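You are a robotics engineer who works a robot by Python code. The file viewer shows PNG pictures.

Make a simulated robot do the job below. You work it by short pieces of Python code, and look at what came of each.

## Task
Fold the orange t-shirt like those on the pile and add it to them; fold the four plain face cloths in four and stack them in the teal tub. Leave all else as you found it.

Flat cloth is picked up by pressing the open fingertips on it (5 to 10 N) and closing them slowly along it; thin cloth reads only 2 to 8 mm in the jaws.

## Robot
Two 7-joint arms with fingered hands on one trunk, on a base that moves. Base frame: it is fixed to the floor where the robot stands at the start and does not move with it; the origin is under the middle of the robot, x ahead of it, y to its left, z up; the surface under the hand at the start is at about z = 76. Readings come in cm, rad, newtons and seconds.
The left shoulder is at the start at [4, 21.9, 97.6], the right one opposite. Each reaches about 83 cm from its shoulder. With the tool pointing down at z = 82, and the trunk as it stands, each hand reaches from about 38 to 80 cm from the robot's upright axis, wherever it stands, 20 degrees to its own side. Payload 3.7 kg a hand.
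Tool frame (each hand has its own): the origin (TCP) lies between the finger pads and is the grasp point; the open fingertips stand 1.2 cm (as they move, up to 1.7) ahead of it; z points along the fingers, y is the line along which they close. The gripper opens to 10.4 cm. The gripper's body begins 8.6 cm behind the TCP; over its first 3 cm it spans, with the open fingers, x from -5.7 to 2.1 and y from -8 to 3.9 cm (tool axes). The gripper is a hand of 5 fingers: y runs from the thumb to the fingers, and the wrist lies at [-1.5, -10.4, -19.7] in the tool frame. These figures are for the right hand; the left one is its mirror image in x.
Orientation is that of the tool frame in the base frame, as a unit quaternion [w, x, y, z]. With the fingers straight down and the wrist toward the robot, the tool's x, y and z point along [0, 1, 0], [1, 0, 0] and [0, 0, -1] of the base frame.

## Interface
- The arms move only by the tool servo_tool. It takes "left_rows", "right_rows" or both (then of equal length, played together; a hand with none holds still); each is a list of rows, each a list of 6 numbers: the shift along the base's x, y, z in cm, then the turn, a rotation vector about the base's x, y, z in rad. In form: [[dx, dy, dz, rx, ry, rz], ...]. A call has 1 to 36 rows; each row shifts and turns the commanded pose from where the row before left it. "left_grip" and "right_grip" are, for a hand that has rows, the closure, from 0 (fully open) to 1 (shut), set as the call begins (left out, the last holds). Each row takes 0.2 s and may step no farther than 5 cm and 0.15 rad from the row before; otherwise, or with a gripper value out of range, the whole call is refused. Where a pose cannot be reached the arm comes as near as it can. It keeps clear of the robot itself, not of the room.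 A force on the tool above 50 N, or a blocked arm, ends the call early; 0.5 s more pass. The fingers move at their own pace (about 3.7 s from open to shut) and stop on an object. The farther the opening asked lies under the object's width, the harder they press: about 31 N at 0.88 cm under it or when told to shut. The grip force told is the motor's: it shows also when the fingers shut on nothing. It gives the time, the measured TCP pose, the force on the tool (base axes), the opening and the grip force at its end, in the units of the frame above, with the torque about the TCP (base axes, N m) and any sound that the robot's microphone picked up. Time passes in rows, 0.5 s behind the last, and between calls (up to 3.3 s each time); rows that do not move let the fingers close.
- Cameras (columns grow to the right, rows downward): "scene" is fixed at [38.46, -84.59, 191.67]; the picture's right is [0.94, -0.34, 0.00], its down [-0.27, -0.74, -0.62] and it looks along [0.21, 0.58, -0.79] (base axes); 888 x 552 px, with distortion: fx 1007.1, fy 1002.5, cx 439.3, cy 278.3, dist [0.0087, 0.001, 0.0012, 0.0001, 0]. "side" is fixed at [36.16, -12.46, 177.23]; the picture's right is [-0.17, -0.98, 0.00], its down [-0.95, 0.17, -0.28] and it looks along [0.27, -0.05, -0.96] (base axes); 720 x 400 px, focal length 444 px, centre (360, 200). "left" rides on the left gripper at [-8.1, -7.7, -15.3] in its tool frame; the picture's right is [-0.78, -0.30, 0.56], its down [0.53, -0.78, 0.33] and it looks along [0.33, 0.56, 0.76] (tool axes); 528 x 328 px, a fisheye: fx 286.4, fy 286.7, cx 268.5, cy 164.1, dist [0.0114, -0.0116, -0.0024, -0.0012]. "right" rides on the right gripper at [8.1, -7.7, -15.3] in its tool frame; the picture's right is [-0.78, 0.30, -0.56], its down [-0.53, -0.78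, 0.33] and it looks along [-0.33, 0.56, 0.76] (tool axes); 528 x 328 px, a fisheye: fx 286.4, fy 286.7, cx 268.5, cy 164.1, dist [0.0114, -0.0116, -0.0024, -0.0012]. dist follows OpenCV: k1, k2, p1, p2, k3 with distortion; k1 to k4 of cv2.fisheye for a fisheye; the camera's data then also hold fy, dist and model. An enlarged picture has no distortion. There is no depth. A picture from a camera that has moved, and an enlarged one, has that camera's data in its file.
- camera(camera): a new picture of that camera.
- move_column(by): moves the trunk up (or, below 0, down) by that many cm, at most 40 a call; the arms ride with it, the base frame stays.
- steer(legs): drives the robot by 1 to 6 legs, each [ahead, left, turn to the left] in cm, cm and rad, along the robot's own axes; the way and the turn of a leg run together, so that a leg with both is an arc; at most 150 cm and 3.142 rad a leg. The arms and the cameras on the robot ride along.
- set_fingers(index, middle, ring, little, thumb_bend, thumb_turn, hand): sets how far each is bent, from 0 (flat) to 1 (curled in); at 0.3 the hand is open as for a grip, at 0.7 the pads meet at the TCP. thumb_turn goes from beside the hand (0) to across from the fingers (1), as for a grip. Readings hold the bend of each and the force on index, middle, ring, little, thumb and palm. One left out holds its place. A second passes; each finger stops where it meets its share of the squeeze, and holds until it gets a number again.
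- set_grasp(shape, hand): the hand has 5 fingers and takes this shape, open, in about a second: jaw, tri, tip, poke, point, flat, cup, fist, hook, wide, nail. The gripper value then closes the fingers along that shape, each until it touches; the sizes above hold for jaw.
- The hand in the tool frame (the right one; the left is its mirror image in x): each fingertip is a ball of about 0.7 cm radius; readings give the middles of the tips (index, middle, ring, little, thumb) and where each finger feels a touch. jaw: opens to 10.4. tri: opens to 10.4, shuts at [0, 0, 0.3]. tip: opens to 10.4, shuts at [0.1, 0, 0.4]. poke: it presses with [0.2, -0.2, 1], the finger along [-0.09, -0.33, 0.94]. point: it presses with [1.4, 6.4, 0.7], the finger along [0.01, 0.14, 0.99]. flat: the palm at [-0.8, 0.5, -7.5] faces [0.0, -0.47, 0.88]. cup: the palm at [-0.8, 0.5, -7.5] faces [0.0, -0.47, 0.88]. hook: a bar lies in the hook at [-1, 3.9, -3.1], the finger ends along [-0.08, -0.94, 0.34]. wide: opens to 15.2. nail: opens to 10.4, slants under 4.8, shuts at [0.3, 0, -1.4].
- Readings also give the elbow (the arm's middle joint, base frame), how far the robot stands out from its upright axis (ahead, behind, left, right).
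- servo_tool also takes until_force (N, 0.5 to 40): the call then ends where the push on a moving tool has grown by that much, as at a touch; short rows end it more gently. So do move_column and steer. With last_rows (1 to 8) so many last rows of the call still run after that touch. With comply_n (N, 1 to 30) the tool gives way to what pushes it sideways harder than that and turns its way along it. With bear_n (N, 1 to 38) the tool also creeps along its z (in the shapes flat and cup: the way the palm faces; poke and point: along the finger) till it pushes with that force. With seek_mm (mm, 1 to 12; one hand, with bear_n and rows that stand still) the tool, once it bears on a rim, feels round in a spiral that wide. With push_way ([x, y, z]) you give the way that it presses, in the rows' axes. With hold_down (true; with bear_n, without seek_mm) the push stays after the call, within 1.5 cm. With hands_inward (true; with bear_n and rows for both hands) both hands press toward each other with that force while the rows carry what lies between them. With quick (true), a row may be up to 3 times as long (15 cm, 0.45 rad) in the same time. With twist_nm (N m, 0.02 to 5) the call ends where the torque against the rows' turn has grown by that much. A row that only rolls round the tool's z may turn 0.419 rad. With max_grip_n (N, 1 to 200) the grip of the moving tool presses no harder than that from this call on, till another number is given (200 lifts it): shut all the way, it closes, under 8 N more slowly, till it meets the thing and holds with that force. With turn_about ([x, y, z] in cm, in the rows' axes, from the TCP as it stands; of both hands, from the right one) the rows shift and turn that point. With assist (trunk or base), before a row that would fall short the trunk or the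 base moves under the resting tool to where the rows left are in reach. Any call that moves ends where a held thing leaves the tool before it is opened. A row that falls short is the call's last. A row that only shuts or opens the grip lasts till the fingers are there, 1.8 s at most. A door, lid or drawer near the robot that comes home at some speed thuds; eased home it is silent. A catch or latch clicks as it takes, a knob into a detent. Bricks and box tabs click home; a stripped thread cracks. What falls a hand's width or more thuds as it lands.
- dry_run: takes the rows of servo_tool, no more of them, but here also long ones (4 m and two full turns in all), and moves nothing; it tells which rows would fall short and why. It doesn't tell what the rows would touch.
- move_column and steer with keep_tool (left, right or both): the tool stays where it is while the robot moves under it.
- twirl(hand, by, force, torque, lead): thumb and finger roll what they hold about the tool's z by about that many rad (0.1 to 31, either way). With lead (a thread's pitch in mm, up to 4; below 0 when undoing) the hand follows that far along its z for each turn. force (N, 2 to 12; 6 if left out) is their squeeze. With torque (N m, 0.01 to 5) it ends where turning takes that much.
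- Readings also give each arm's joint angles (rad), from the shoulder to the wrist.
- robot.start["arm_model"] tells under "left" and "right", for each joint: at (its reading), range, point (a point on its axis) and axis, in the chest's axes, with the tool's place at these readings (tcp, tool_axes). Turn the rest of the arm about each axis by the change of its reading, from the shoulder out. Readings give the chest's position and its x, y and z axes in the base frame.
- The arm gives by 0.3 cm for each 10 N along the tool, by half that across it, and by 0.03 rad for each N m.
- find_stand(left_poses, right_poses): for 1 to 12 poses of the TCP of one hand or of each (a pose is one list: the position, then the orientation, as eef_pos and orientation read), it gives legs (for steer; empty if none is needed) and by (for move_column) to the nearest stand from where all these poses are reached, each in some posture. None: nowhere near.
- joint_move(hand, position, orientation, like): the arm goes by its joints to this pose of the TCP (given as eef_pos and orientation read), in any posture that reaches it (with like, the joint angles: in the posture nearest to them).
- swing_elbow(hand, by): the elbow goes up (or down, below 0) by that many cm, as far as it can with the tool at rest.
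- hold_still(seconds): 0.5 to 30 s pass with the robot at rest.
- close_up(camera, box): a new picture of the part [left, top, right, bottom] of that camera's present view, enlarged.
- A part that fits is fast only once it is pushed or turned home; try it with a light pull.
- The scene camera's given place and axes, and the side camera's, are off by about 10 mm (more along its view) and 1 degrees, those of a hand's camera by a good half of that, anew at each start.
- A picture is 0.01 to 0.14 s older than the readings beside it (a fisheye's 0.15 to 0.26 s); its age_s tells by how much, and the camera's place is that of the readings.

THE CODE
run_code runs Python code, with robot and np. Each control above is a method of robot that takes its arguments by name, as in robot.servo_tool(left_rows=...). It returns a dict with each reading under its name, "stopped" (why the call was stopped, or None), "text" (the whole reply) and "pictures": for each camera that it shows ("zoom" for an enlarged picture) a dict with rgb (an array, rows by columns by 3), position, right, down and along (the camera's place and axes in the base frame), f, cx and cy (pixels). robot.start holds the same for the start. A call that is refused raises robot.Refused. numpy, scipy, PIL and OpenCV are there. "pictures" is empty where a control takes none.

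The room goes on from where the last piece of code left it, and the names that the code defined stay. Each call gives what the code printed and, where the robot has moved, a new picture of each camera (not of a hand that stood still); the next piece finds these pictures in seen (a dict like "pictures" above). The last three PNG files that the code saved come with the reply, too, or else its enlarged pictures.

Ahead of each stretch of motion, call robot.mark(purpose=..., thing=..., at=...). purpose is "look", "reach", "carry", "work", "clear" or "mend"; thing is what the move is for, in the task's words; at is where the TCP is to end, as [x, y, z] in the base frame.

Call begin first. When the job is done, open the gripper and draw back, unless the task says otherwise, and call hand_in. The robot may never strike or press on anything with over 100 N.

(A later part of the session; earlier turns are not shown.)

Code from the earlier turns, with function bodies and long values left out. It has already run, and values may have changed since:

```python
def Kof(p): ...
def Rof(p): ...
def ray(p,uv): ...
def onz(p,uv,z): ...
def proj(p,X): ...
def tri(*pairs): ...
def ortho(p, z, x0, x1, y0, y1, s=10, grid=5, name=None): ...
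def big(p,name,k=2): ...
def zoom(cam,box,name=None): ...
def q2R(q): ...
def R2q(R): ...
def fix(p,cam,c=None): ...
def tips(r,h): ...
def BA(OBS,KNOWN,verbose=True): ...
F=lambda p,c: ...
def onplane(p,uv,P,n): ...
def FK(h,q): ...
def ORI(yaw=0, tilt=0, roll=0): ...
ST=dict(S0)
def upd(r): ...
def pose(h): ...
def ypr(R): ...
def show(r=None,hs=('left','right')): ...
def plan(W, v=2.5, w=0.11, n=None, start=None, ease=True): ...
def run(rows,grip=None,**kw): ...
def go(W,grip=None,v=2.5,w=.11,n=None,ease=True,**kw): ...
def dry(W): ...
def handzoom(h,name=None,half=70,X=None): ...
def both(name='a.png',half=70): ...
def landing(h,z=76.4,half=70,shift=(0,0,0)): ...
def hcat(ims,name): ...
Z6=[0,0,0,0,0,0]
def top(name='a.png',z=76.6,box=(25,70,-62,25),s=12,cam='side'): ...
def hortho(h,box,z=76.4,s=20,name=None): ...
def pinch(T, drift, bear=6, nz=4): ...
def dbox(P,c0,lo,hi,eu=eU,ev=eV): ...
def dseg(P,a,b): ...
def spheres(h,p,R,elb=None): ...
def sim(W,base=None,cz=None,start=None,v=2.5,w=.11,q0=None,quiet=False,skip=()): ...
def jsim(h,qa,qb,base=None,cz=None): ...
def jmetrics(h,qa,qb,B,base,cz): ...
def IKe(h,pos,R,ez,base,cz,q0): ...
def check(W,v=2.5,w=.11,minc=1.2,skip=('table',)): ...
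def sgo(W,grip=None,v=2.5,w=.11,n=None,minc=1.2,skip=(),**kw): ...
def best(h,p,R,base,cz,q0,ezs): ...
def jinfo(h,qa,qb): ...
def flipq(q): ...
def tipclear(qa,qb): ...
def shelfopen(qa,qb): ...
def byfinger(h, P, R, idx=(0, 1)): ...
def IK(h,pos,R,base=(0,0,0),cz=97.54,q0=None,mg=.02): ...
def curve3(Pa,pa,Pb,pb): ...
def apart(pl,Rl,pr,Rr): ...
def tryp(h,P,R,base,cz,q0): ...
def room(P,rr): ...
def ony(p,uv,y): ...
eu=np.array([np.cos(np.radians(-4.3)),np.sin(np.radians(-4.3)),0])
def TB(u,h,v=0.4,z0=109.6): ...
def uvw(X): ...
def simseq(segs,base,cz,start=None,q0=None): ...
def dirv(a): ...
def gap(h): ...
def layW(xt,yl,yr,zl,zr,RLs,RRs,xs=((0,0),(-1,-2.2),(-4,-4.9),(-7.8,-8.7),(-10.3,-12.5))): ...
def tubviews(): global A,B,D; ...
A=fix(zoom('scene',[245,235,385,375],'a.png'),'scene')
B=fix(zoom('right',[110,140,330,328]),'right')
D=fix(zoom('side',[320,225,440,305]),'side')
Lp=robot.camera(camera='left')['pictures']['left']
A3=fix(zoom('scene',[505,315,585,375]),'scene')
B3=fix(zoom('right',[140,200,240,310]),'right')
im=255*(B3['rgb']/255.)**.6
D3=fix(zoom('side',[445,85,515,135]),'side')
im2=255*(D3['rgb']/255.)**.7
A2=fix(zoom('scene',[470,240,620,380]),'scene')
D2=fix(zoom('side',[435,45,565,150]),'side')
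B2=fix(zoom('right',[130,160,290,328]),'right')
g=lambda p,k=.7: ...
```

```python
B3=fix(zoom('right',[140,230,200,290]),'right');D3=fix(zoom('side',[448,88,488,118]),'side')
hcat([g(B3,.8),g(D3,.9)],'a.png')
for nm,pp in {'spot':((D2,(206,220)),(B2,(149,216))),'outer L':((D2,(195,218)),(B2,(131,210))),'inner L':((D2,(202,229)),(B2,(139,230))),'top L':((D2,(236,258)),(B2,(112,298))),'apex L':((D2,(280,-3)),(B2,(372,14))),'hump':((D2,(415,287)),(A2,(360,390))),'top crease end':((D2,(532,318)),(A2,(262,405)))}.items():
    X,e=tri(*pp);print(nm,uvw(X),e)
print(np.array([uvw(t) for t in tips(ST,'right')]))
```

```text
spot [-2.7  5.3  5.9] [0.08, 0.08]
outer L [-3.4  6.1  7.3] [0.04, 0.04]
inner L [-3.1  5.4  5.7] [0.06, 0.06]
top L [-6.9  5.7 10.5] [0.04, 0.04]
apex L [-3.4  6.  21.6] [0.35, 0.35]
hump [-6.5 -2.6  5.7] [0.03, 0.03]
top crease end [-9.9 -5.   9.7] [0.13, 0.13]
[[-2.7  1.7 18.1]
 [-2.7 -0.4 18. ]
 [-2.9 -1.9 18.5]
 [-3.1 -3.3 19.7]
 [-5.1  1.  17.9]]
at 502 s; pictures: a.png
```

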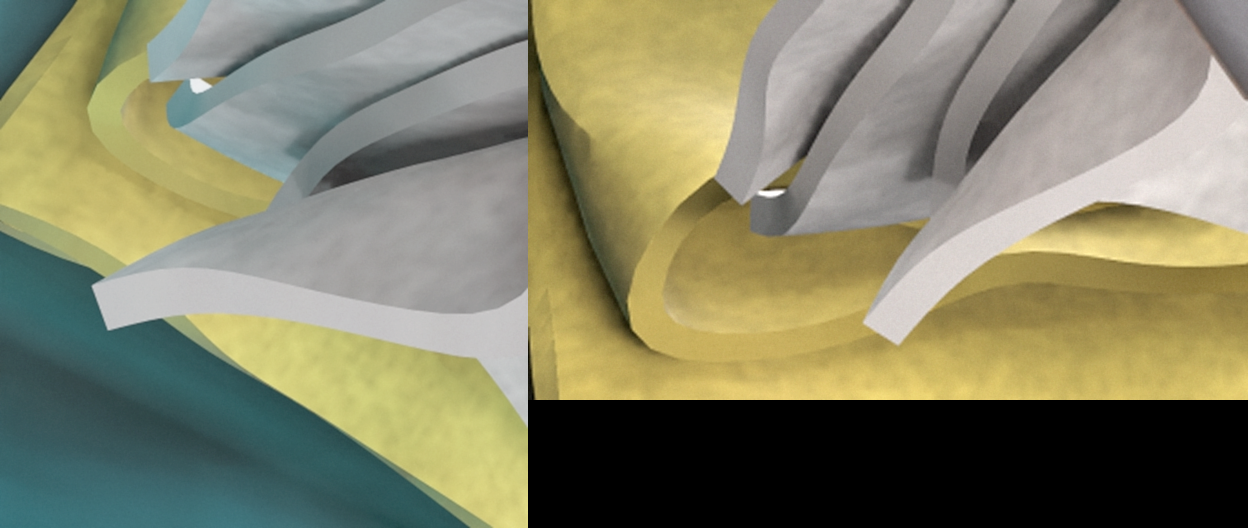

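```python
robot.mark(purpose='carry',thing='white face cloth onto the yellow one in the tub',at=list(TB(4.7,5.8,1.0)))
W={'right':[(TB(-4.3,15.6,1.0),ORI(-2,10)),(TB(-3.0,14.1,1.0),ORI(-2,9)),(TB(0,13.0,1.0),ORI(-2,6)),(TB(2.8,10.6,1.0),ORI(-3,2)),(TB(4.3,7.8,1.0),ORI(-3,-1)),(TB(4.7,5.8,1.0),ORI(-3,-2))]}
r=sgo(W,v=1.0,w=.06,minc=0.4)
tubviews();print(uvw(pose('right')[0]),gap('right'))
```

```text
right [ 74.7  -36.49 115.37] ytr [-3.  -1.9 -0.1] F [0.5, -0.1, 1.0] open 0.0 gf 30.7 ff [0.1, 0.1, 0.1, 0.0, 0.0, 0.0] elb [ 37. -44. 128.] q [ 1.82  0.83 -1.54  1.12  1.41 -1.26  0.36]
["right joints allow a turn about the tool's z of: [1.571, -0.873]", 'stops so far: 1']
base [10.37, -0.03, 0.004] chest z 122.31 t 506.5
[4.8 1.1 5.8] 2.33
at 506 s; pictures: scene, right, side, a.png, b.png
```

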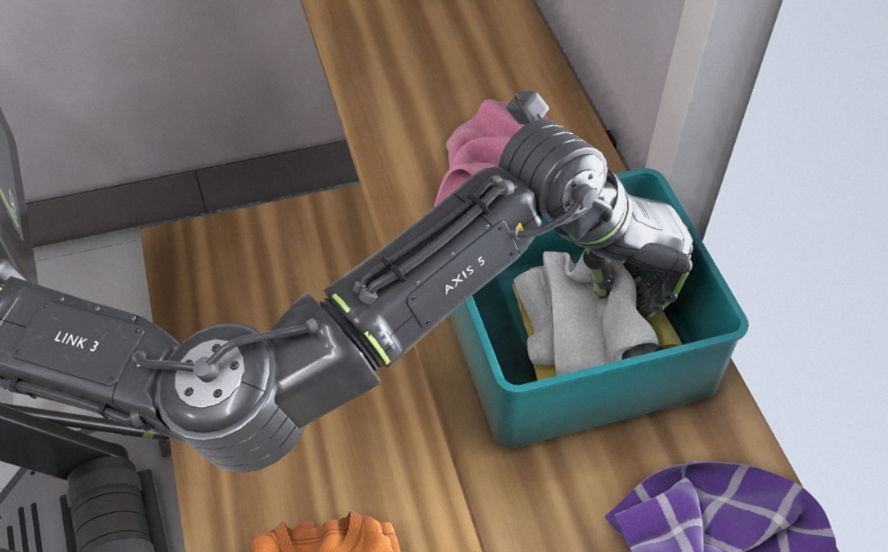

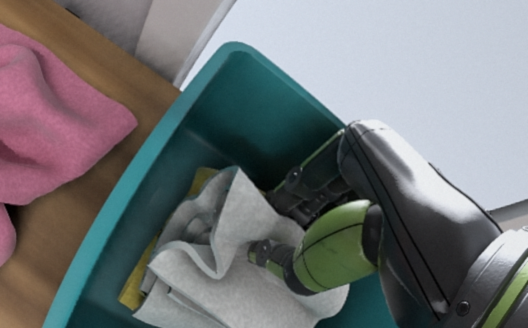

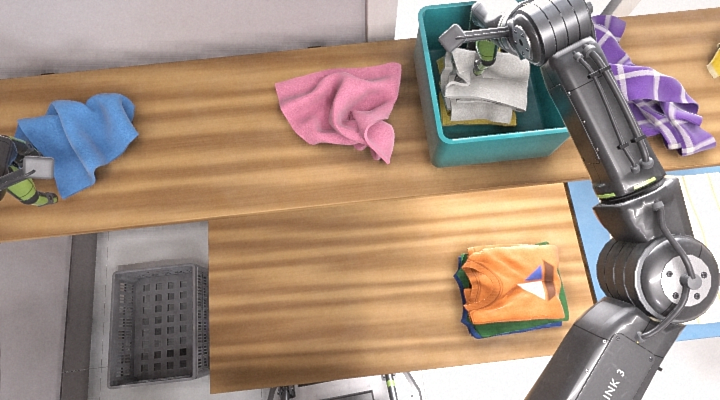

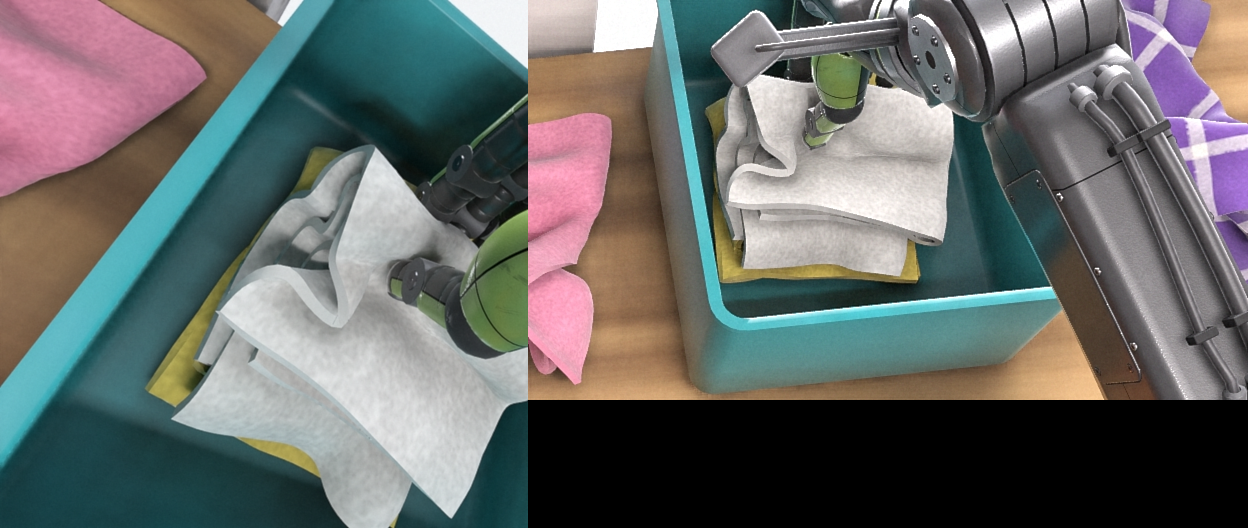

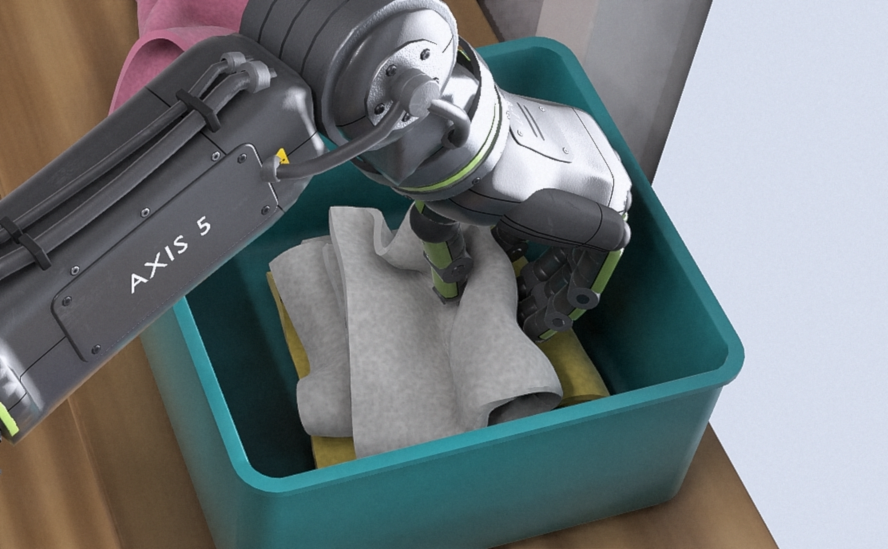

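```python
robot.mark(purpose='clear',thing='white face cloth',at=list(TB(-4,19,1.0)))
d=-eu*0.03
r=run({'right':[[d[0],d[1],-.06,0,0,0]]*6+[[d[0],d[1],0,0,0,0]]*4},grip=0.56);show(r,['right'])
tubviews();print(uvw(pose('right')[0]));print(np.array([uvw(t) for t in tips(ST,'right')]))
```

```text
right [ 74.31 -36.57 115.02] ytr [-3.2 -2.1 -0.1] F [0.9, -0.3, 0.7] open 4.65 gf 0.0 ff [0.0, 0.1, 0.0, 0.1, 0.1, 0.0] elb [ 37. -44. 128.] q [ 1.81  0.84 -1.54  1.14  1.41 -1.25  0.38]
["right joints allow a turn about the tool's z of: [1.571, -0.873]", 'stops so far: 1']
base [10.37, -0.03, 0.003] chest z 122.31 t 509.5
[4.5 1.  5.4]
[[ 7.4  1.7  4.9]
 [ 7.4 -0.1  4.9]
 [ 7.5 -1.8  5.4]
 [ 7.8 -3.1  6.6]
 [ 1.5  0.9  5.2]]
at 510 s; pictures: scene, right, side, a.png, b.png
```

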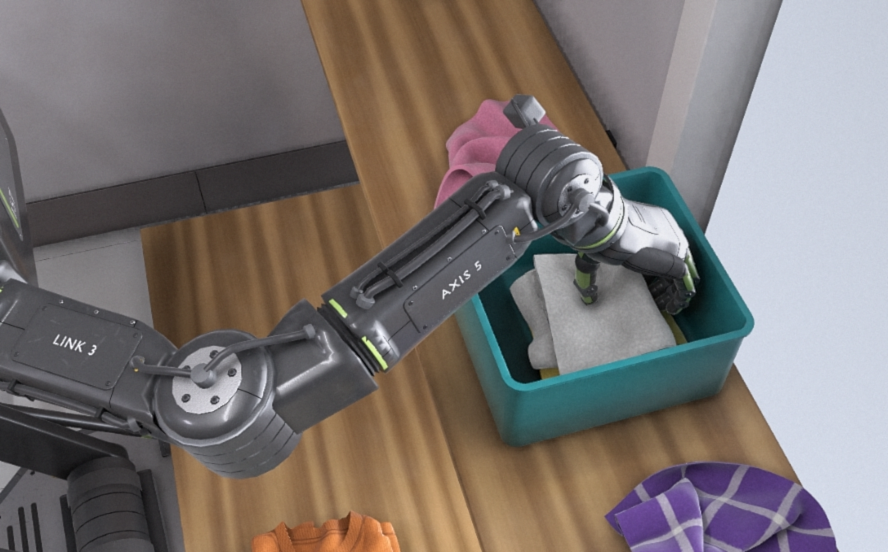

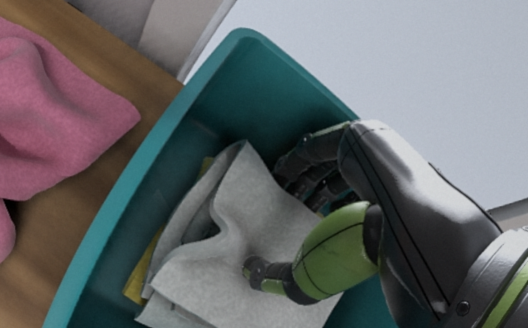

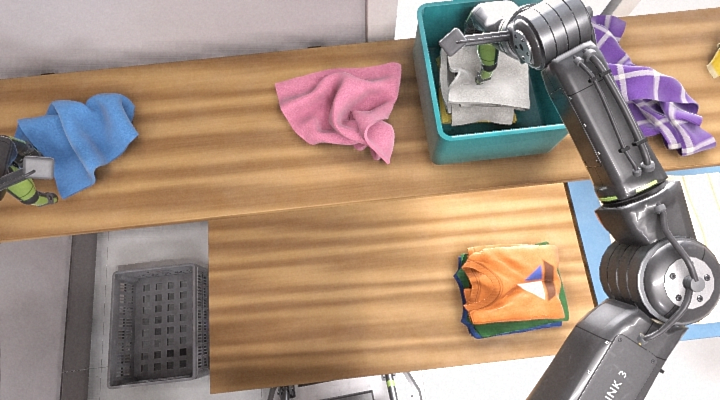

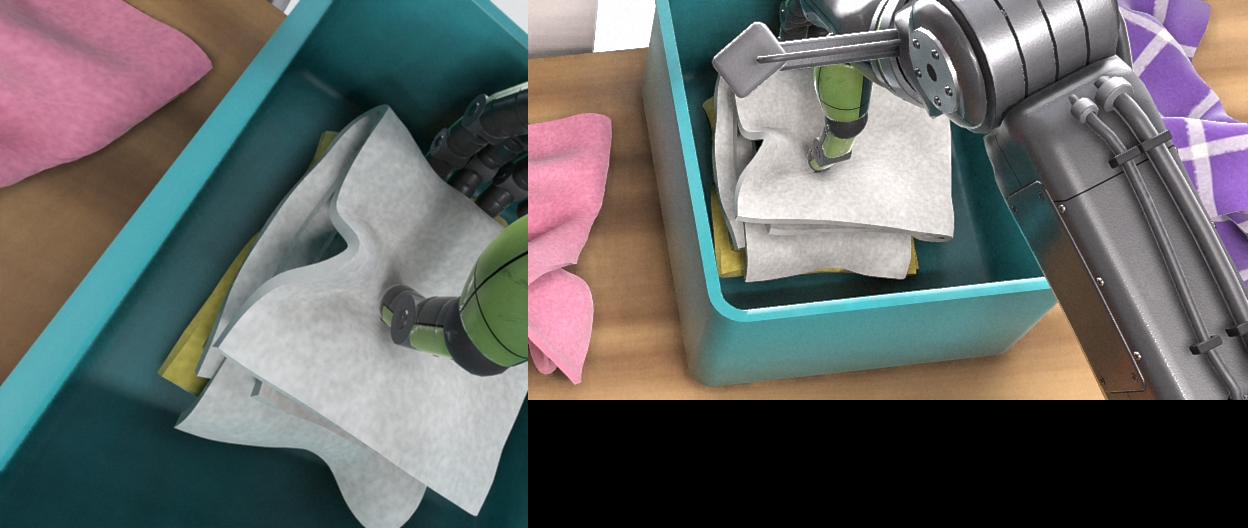

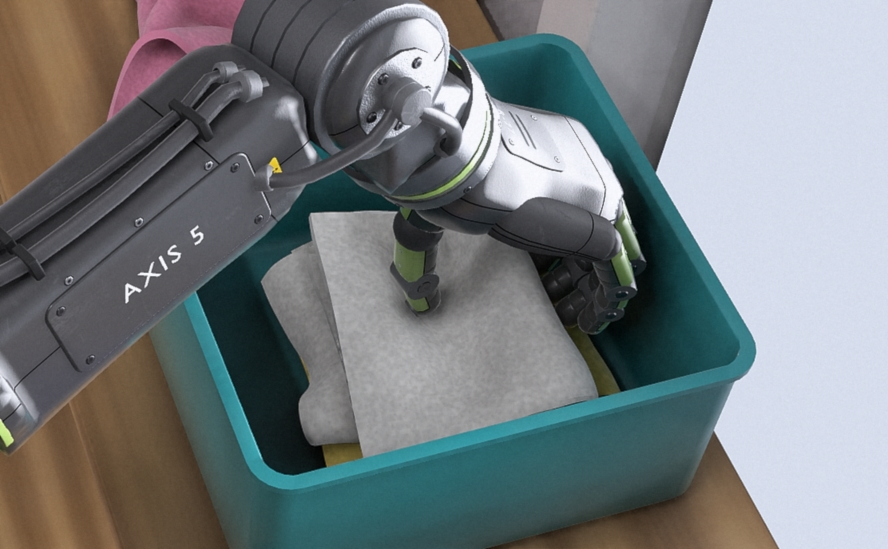

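```python
robot.mark(purpose='clear',thing='white face cloth',at=[50,-17,112])
W={'right':[(TB(4.1,9.0,1.0),ORI(-3,-2)),(TB(1.5,15.5,1.0),ORI(-2,-2)),(TB(-5,18.5,2.0),ORI(0,-4)),((55,-29,127),ORI(0,-10))]}
print(check(W,2.0,.1,0.0,()))
r=sgo(W,v=2.0,w=.1,minc=-0.6)
tubviews()
top('c.png',z=113.5,box=(56,86,-52,-22),s=22)
```

```text
[]
right [ 54.99 -28.94 127.06] ytr [ 0.1 -9.9  0.3] F [-0.1, -0.3, 0.3] open 4.7 gf 0.1 ff [0.1, 0.1, 0.1, 0.0, 0.0, 0.0] elb [ 30. -48. 133.] q [ 2.16  1.01 -1.47  1.71  1.66 -1.76  0.72]
["right joints allow a turn about the tool's z of: [1.745, -1.745]", 'stops so far: 1']
base [10.37, -0.03, 0.004] chest z 122.33 t 513.5
at 514 s; pictures: scene, right, side, a.png, b.png, c.png
```

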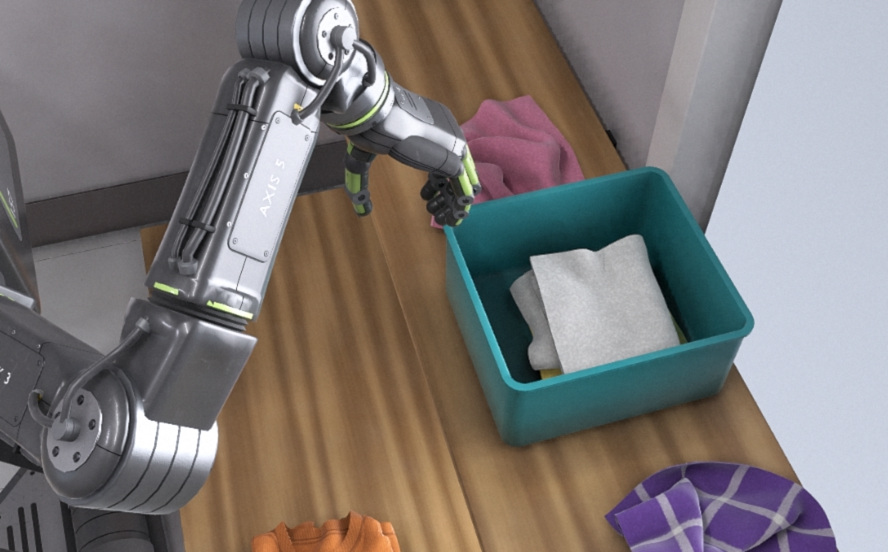

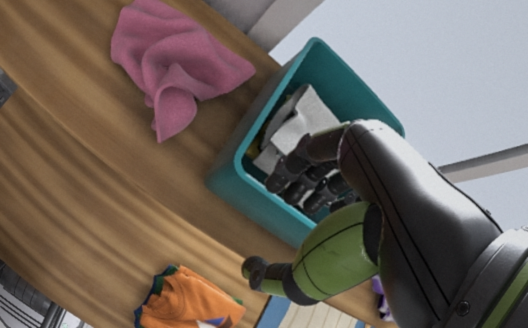

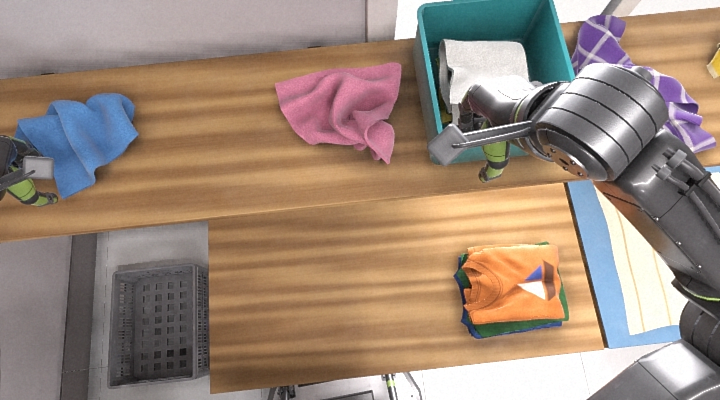

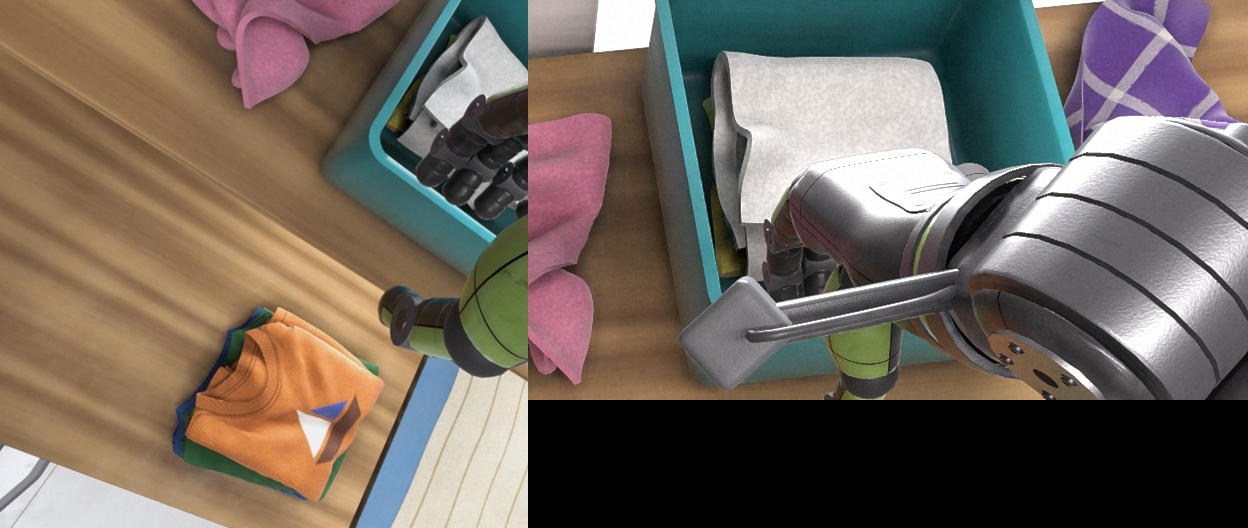

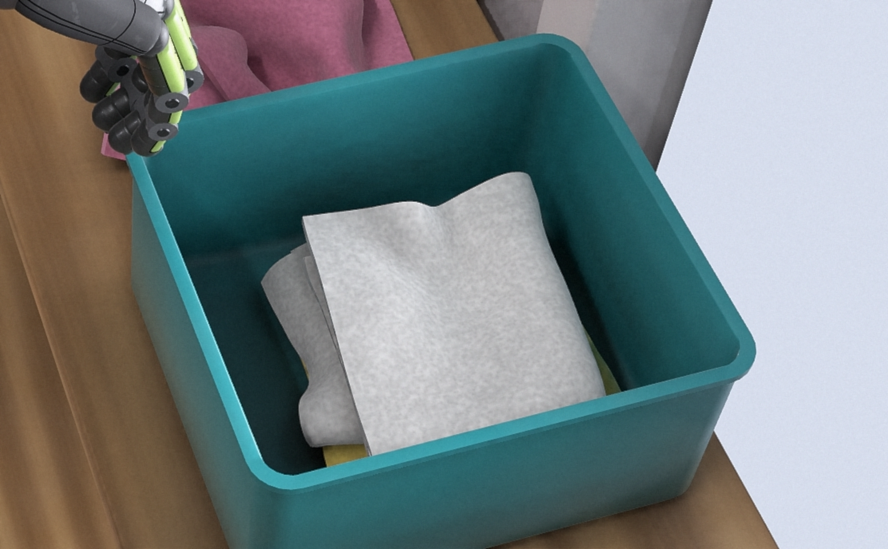

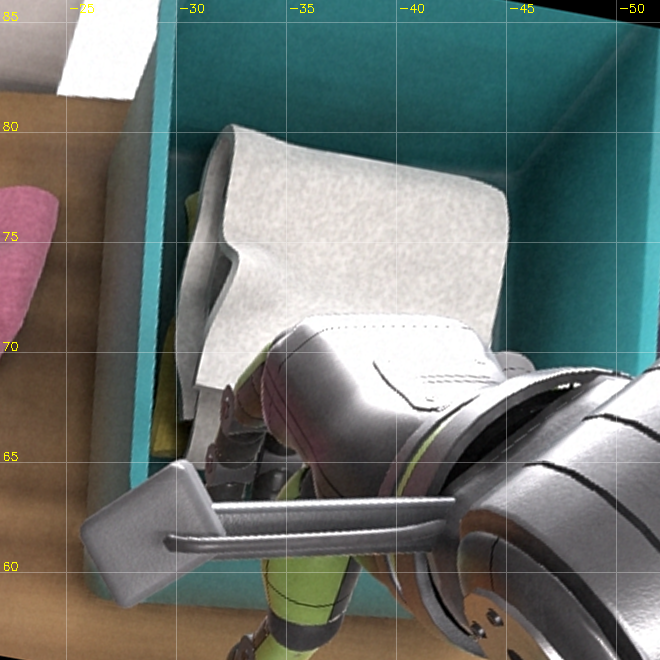

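```python
show(None)
Lp=fix(robot.camera(camera='left')['pictures']['left'],'left')
im=landing('left',z=110.2,half=110,shift=np.array([3.5,1.1,0]))
hcat([Lp['rgb'],im],'a.png')
top('b.png',z=110.4,box=(58,88,12,42),s=24)
```

```text
left [ 65.04  30.02 117.46] ytr [18.2  2.   0.3] F [-0.2, 0.5, -0.4] open 3.56 gf 0.0 ff [0.0, 0.1, 0.1, 0.1, 0.0, 0.0] elb [ 33.  47. 130.] q [ 1.95  0.97 -1.61  1.74  1.23 -1.48  1.07]
right [ 54.99 -28.94 127.06] ytr [ 0.1 -9.9  0.3] F [-0.1, -0.3, 0.3] open 4.7 gf 0.1 ff [0.1, 0.1, 0.1, 0.0, 0.0, 0.0] elb [ 30. -48. 133.] q [ 2.16  1.01 -1.47  1.71  1.66 -1.76  0.72]
base [10.37, -0.03, 0.004] chest z 122.33 t 513.5
at 514 s; pictures: a.png, b.png
```

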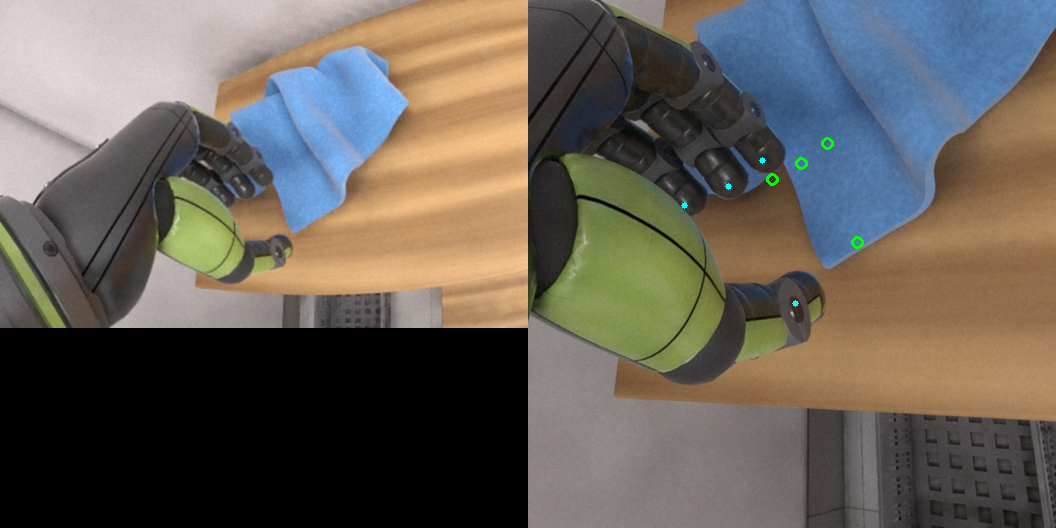

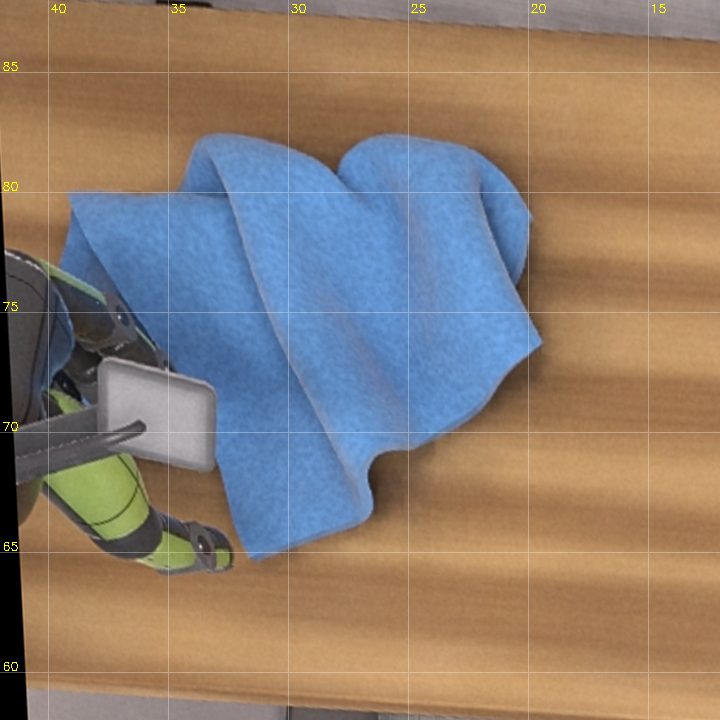

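```python
R_=ORI(19,2)
robot.mark(purpose='reach',thing='blue face cloth corner',at=[68.7,31.1,111.2])
r=sgo({'left':[((67.9,30.85,114.2),R_),((68.7,31.1,112.6),R_),((68.7,31.1,111.6),R_)]},v=1.3,minc=0.3)
r=run({'left':[Z6]*4},bear_n=6);show(r,['left'])
im=landing('left',z=110.2,half=60)
hcat([im],'a.png')
```

```text
left [ 68.68  31.11 111.68] ytr [18.6  2.1  0.1] F [-0.3, 0.5, -0.1] open 3.56 gf 0.1 ff [0.1, 0.0, 0.0, 0.0, 0.1, 0.0] elb [ 34.  46. 127.] q [ 1.82  0.94 -1.64  1.65  1.14 -1.35  1.07]
["left joints allow a turn about the tool's z of: [2.094, -1.92]", 'stops so far: 1']
base [10.37, -0.03, 0.004] chest z 122.33 t 515.9
left [ 68.72  31.1  111.21] ytr [18.6  2.1 -0. ] F [-0.8, 0.7, 6.9] open 3.61 gf 0.0 ff [0.0, 0.0, 0.1, 0.0, 0.1, 0.0] elb [ 34.  46. 127.] q [ 1.81  0.95 -1.64  1.65  1.13 -1.34  1.07]
["left joints allow a turn about the tool's z of: [2.094, -1.92]", 'stops so far: 1']
base [10.37, -0.03, 0.004] chest z 122.34 t 517.0
at 517 s; pictures: scene, left, side, a.png
```

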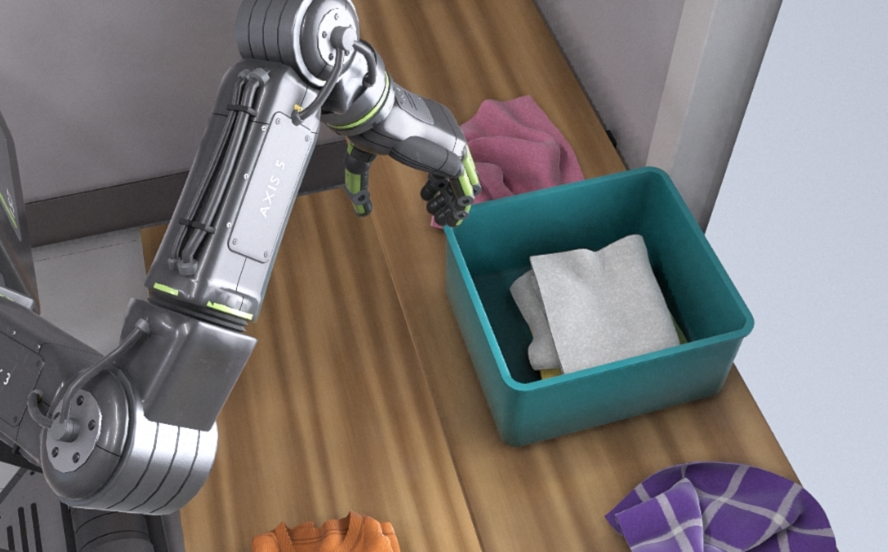

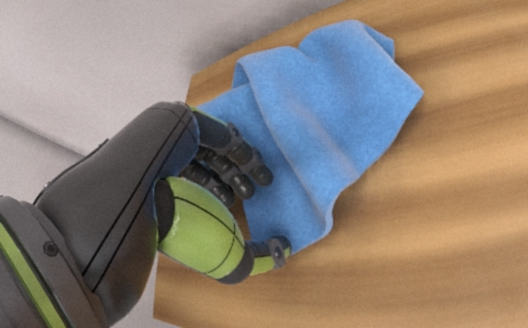

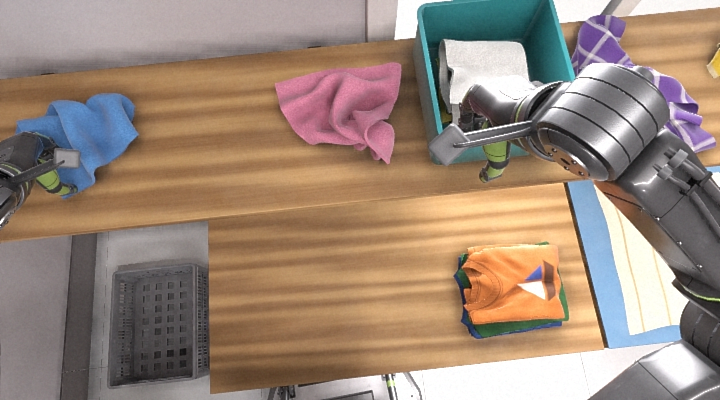

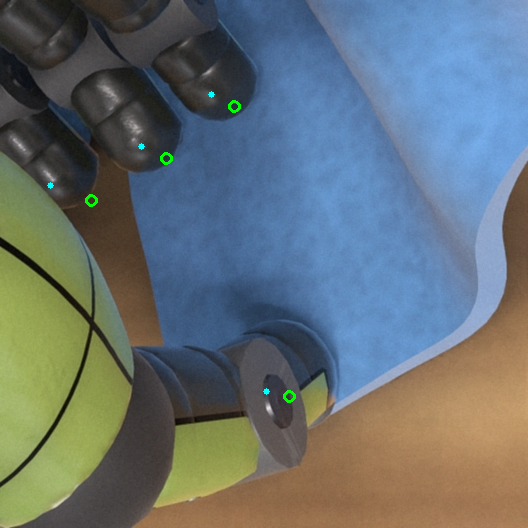

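```python
r=run({'left':[Z6]*8},grip=1.0,bear_n=6);show(r,['left']);print(gap('left'))
z=handzoom('left',half=70);hcat([z['rgb']],'a.png')
```

```text
left [ 68.71  31.02 111.23] ytr [18.6  2.3 -0. ] F [-0.4, -0.4, 5.8] open 0.0 gf 31.2 ff [0.1, 0.0, 0.1, 0.1, 0.0, 0.0] elb [ 34.  46. 127.] q [ 1.8   0.95 -1.63  1.65  1.12 -1.33  1.07]
["left joints allow a turn about the tool's z of: [2.094, -1.92]", 'stops so far: 1']
base [10.37, -0.03, 0.003] chest z 122.33 t 520.8
1.37
at 521 s; pictures: scene, left, side, a.png
```

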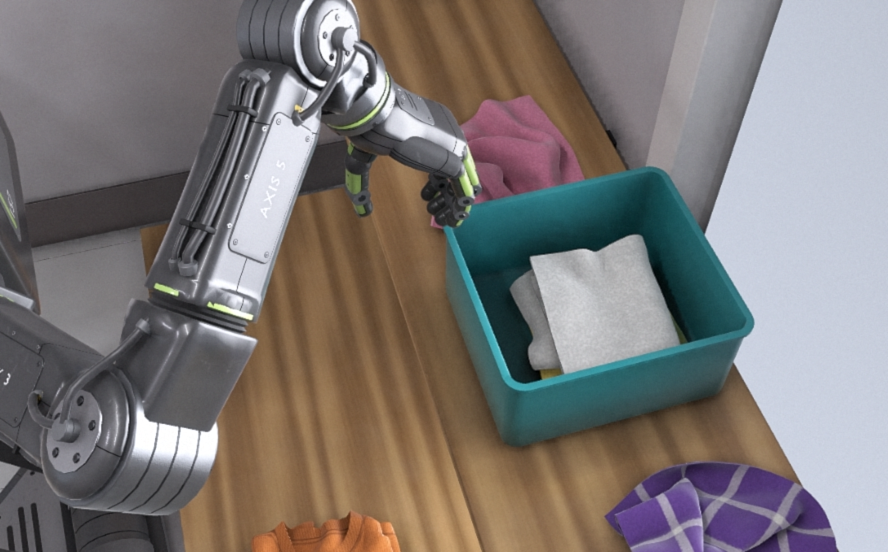

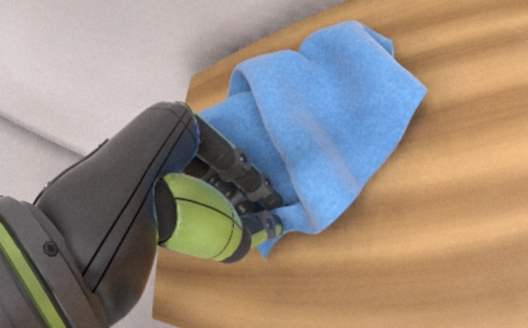

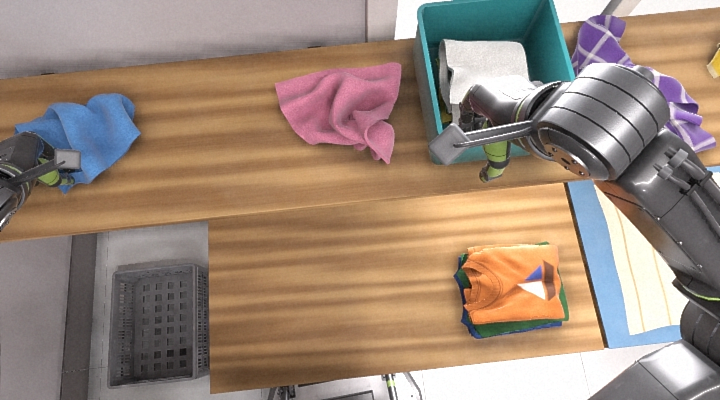

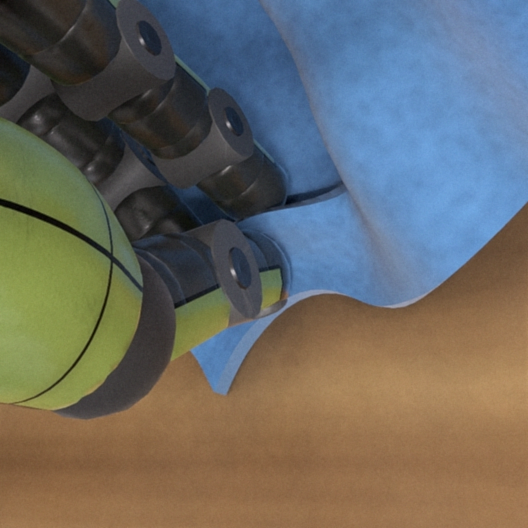

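```python
WL=[((68.2,30.5,116.5),ORI(18,2)),((63.5,24,128.5),ORI(12,0)),((55,14.5,133),ORI(5,-6)),((47.5,8.5,125),ORI(0,-14)),((47,7,114),ORI(0,-18)),((47,7,107.5),ORI(0,-16))]
WR=[((53.5,-27.5,125.5),ORI(0,-11)),((50,-23,118),ORI(0,-14)),((49.5,-19,109),ORI(0,-14,10)),((49.5,-16,101),ORI(0,-9,25)),((50,-14,96),ORI(0,-4,38)),((50,-13,94),ORI(0,-2,45))]
W={'left':WL,'right':WR}
print(check(W,2.4,.11,1.0,()))
simseq([('carry',W)],ST['robot x, y, heading'],ST['chest position'][2]);
```

```text
[]
carry: l e0.0 j2 0.57 j4 1.54..2.18 j6 -1.86..-1.35 {} | r e0.0 j2 1.01 j4 1.72..2.33 j6 -1.75..-0.41 {'shelf': 1.2} |  apart 17.0
at 521 s; pictures: none, as the robot has not moved
```

```python
WR=[((53,-27.5,125.5),ORI(0,-11)),((49.3,-23,118),ORI(0,-14)),((48.8,-19,109),ORI(0,-14,10)),((49.3,-16,101),ORI(0,-9,25)),((50,-14,96),ORI(0,-4,38)),((50,-13,94),ORI(0,-2,45))]
W={'left':WL,'right':WR}
robot.mark(purpose='carry',thing='blue face cloth to the table',at=[47,7,107.5])
r=sgo(W,grip={'right':.68},v=2.2,w=.11,minc=1.0);print(gap('left'))
def hangviews(bs=[250,120,480,400],bd=[230,170,430,350]):
    global A,D,B,Lc
    A=fix(zoom('scene',bs),'scene');D=fix(zoom('side',bd),'side');B=fix(robot.camera(camera='right')['pictures']['right'],'right');Lc=fix(robot.camera(camera='left')['pictures']['left'],'left')
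    hcat([A['rgb']],'a.png');hcat([D['rgb']],'b.png')
hangviews([130,60,450,380],[190,190,420,360])
```

```text
left [ 47.1    7.16 107.01] ytr [  0.3 -16.4   0. ] F [-0.3, 0.3, -0.6] open 0.0 gf 31.5 ff [0.0, 0.1, 0.0, 0.1, 0.1, 0.0] elb [ 40.  38. 132.] q [ 1.93  0.59 -1.71  2.19  1.49 -1.46  1.61]
right [ 49.97 -12.94  94.04] ytr [-0.1 -1.8 44.7] F [0.7, -0.4, -1.1] open 3.21 gf 0.1 ff [0.0, 0.0, 0.0, 0.0, 0.0, 0.1] elb [ 25. -52. 117.] q [ 1.12  1.25 -1.67  2.26  0.44 -0.43  1.87]
["left joints allow a turn about the tool's z of: [4.014, -2.269]", "right joints allow a turn about the tool's z of: [2.967, -6.283]", 'stops so far: 1']
base [10.37, -0.03, 0.004] chest z 122.41 t 529.0
1.28
at 529 s; pictures: scene, right, left, side, a.png, b.png
```

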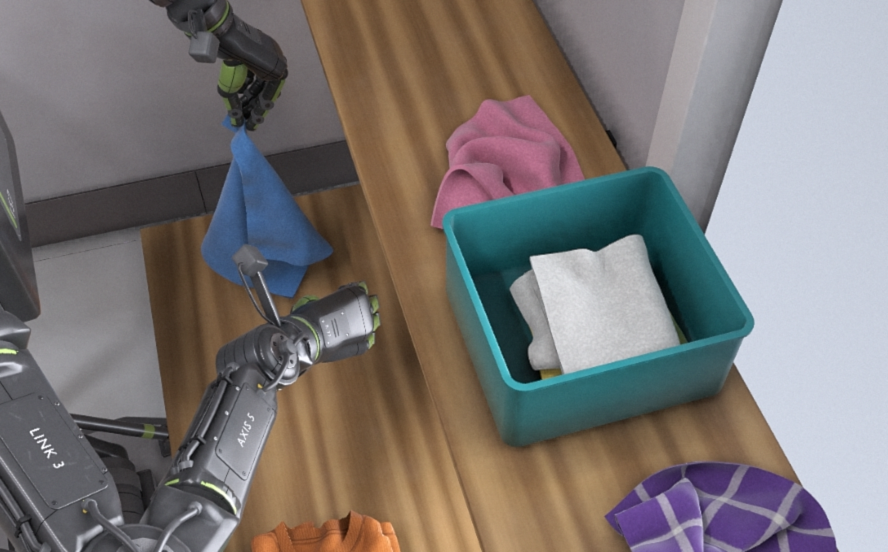

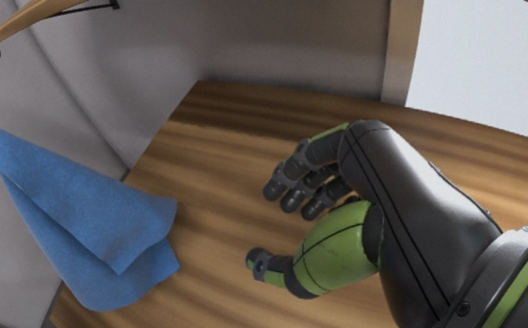

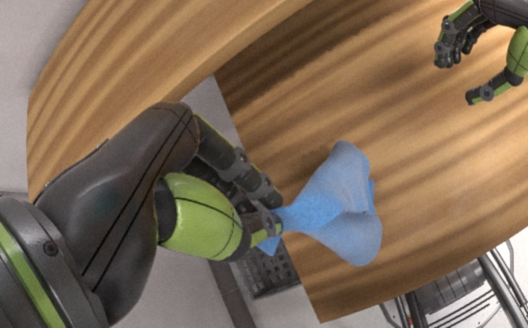

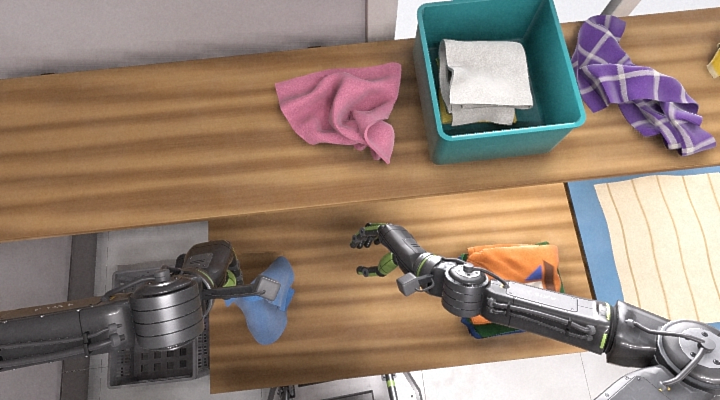

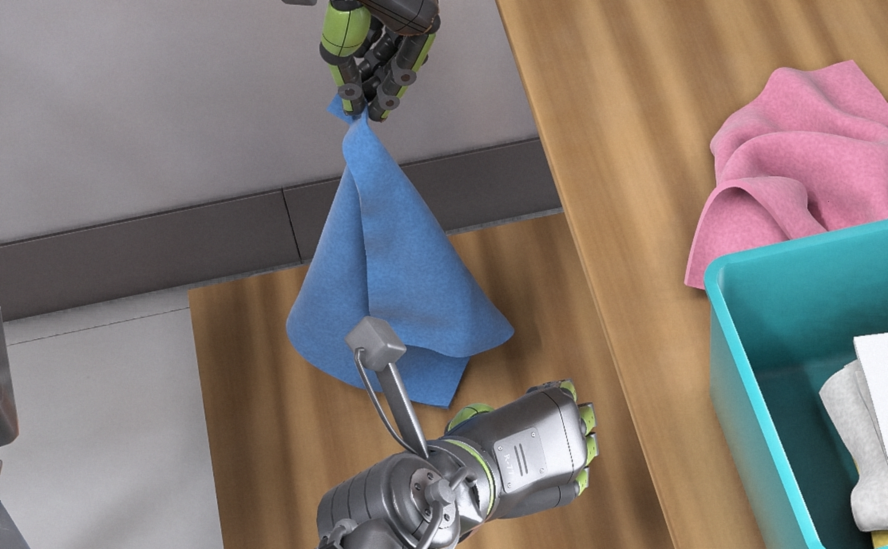

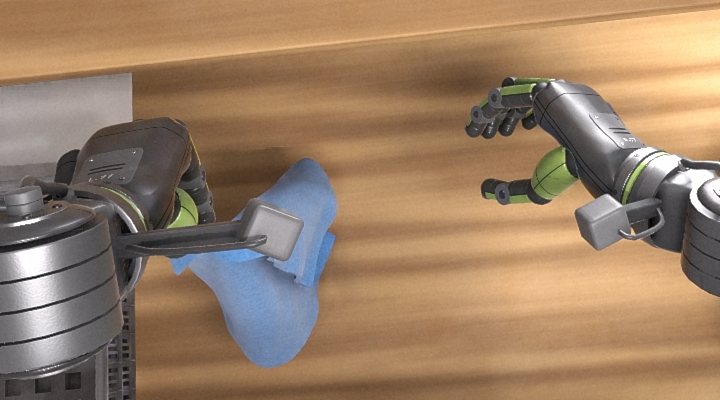

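```python
robot.hold_still(seconds=1.0)
A=fix(zoom('scene',[180,100,360,320]),'scene');D=fix(zoom('side',[215,240,325,355]),'side');B=fix(zoom('right',[0,110,220,328]),'right');Lc=fix(zoom('left',[250,120,410,280]),'left')
hcat([g(A,.8),g(B,.8)],'a.png');hcat([D['rgb'],Lc['rgb']],'b.png');print(A['rgb'].shape,B['rgb'].shape,D['rgb'].shape)
```

```text
(549, 888, 3) (528, 528, 3) (400, 720, 3)
at 533 s; pictures: scene, side, a.png, b.png
```

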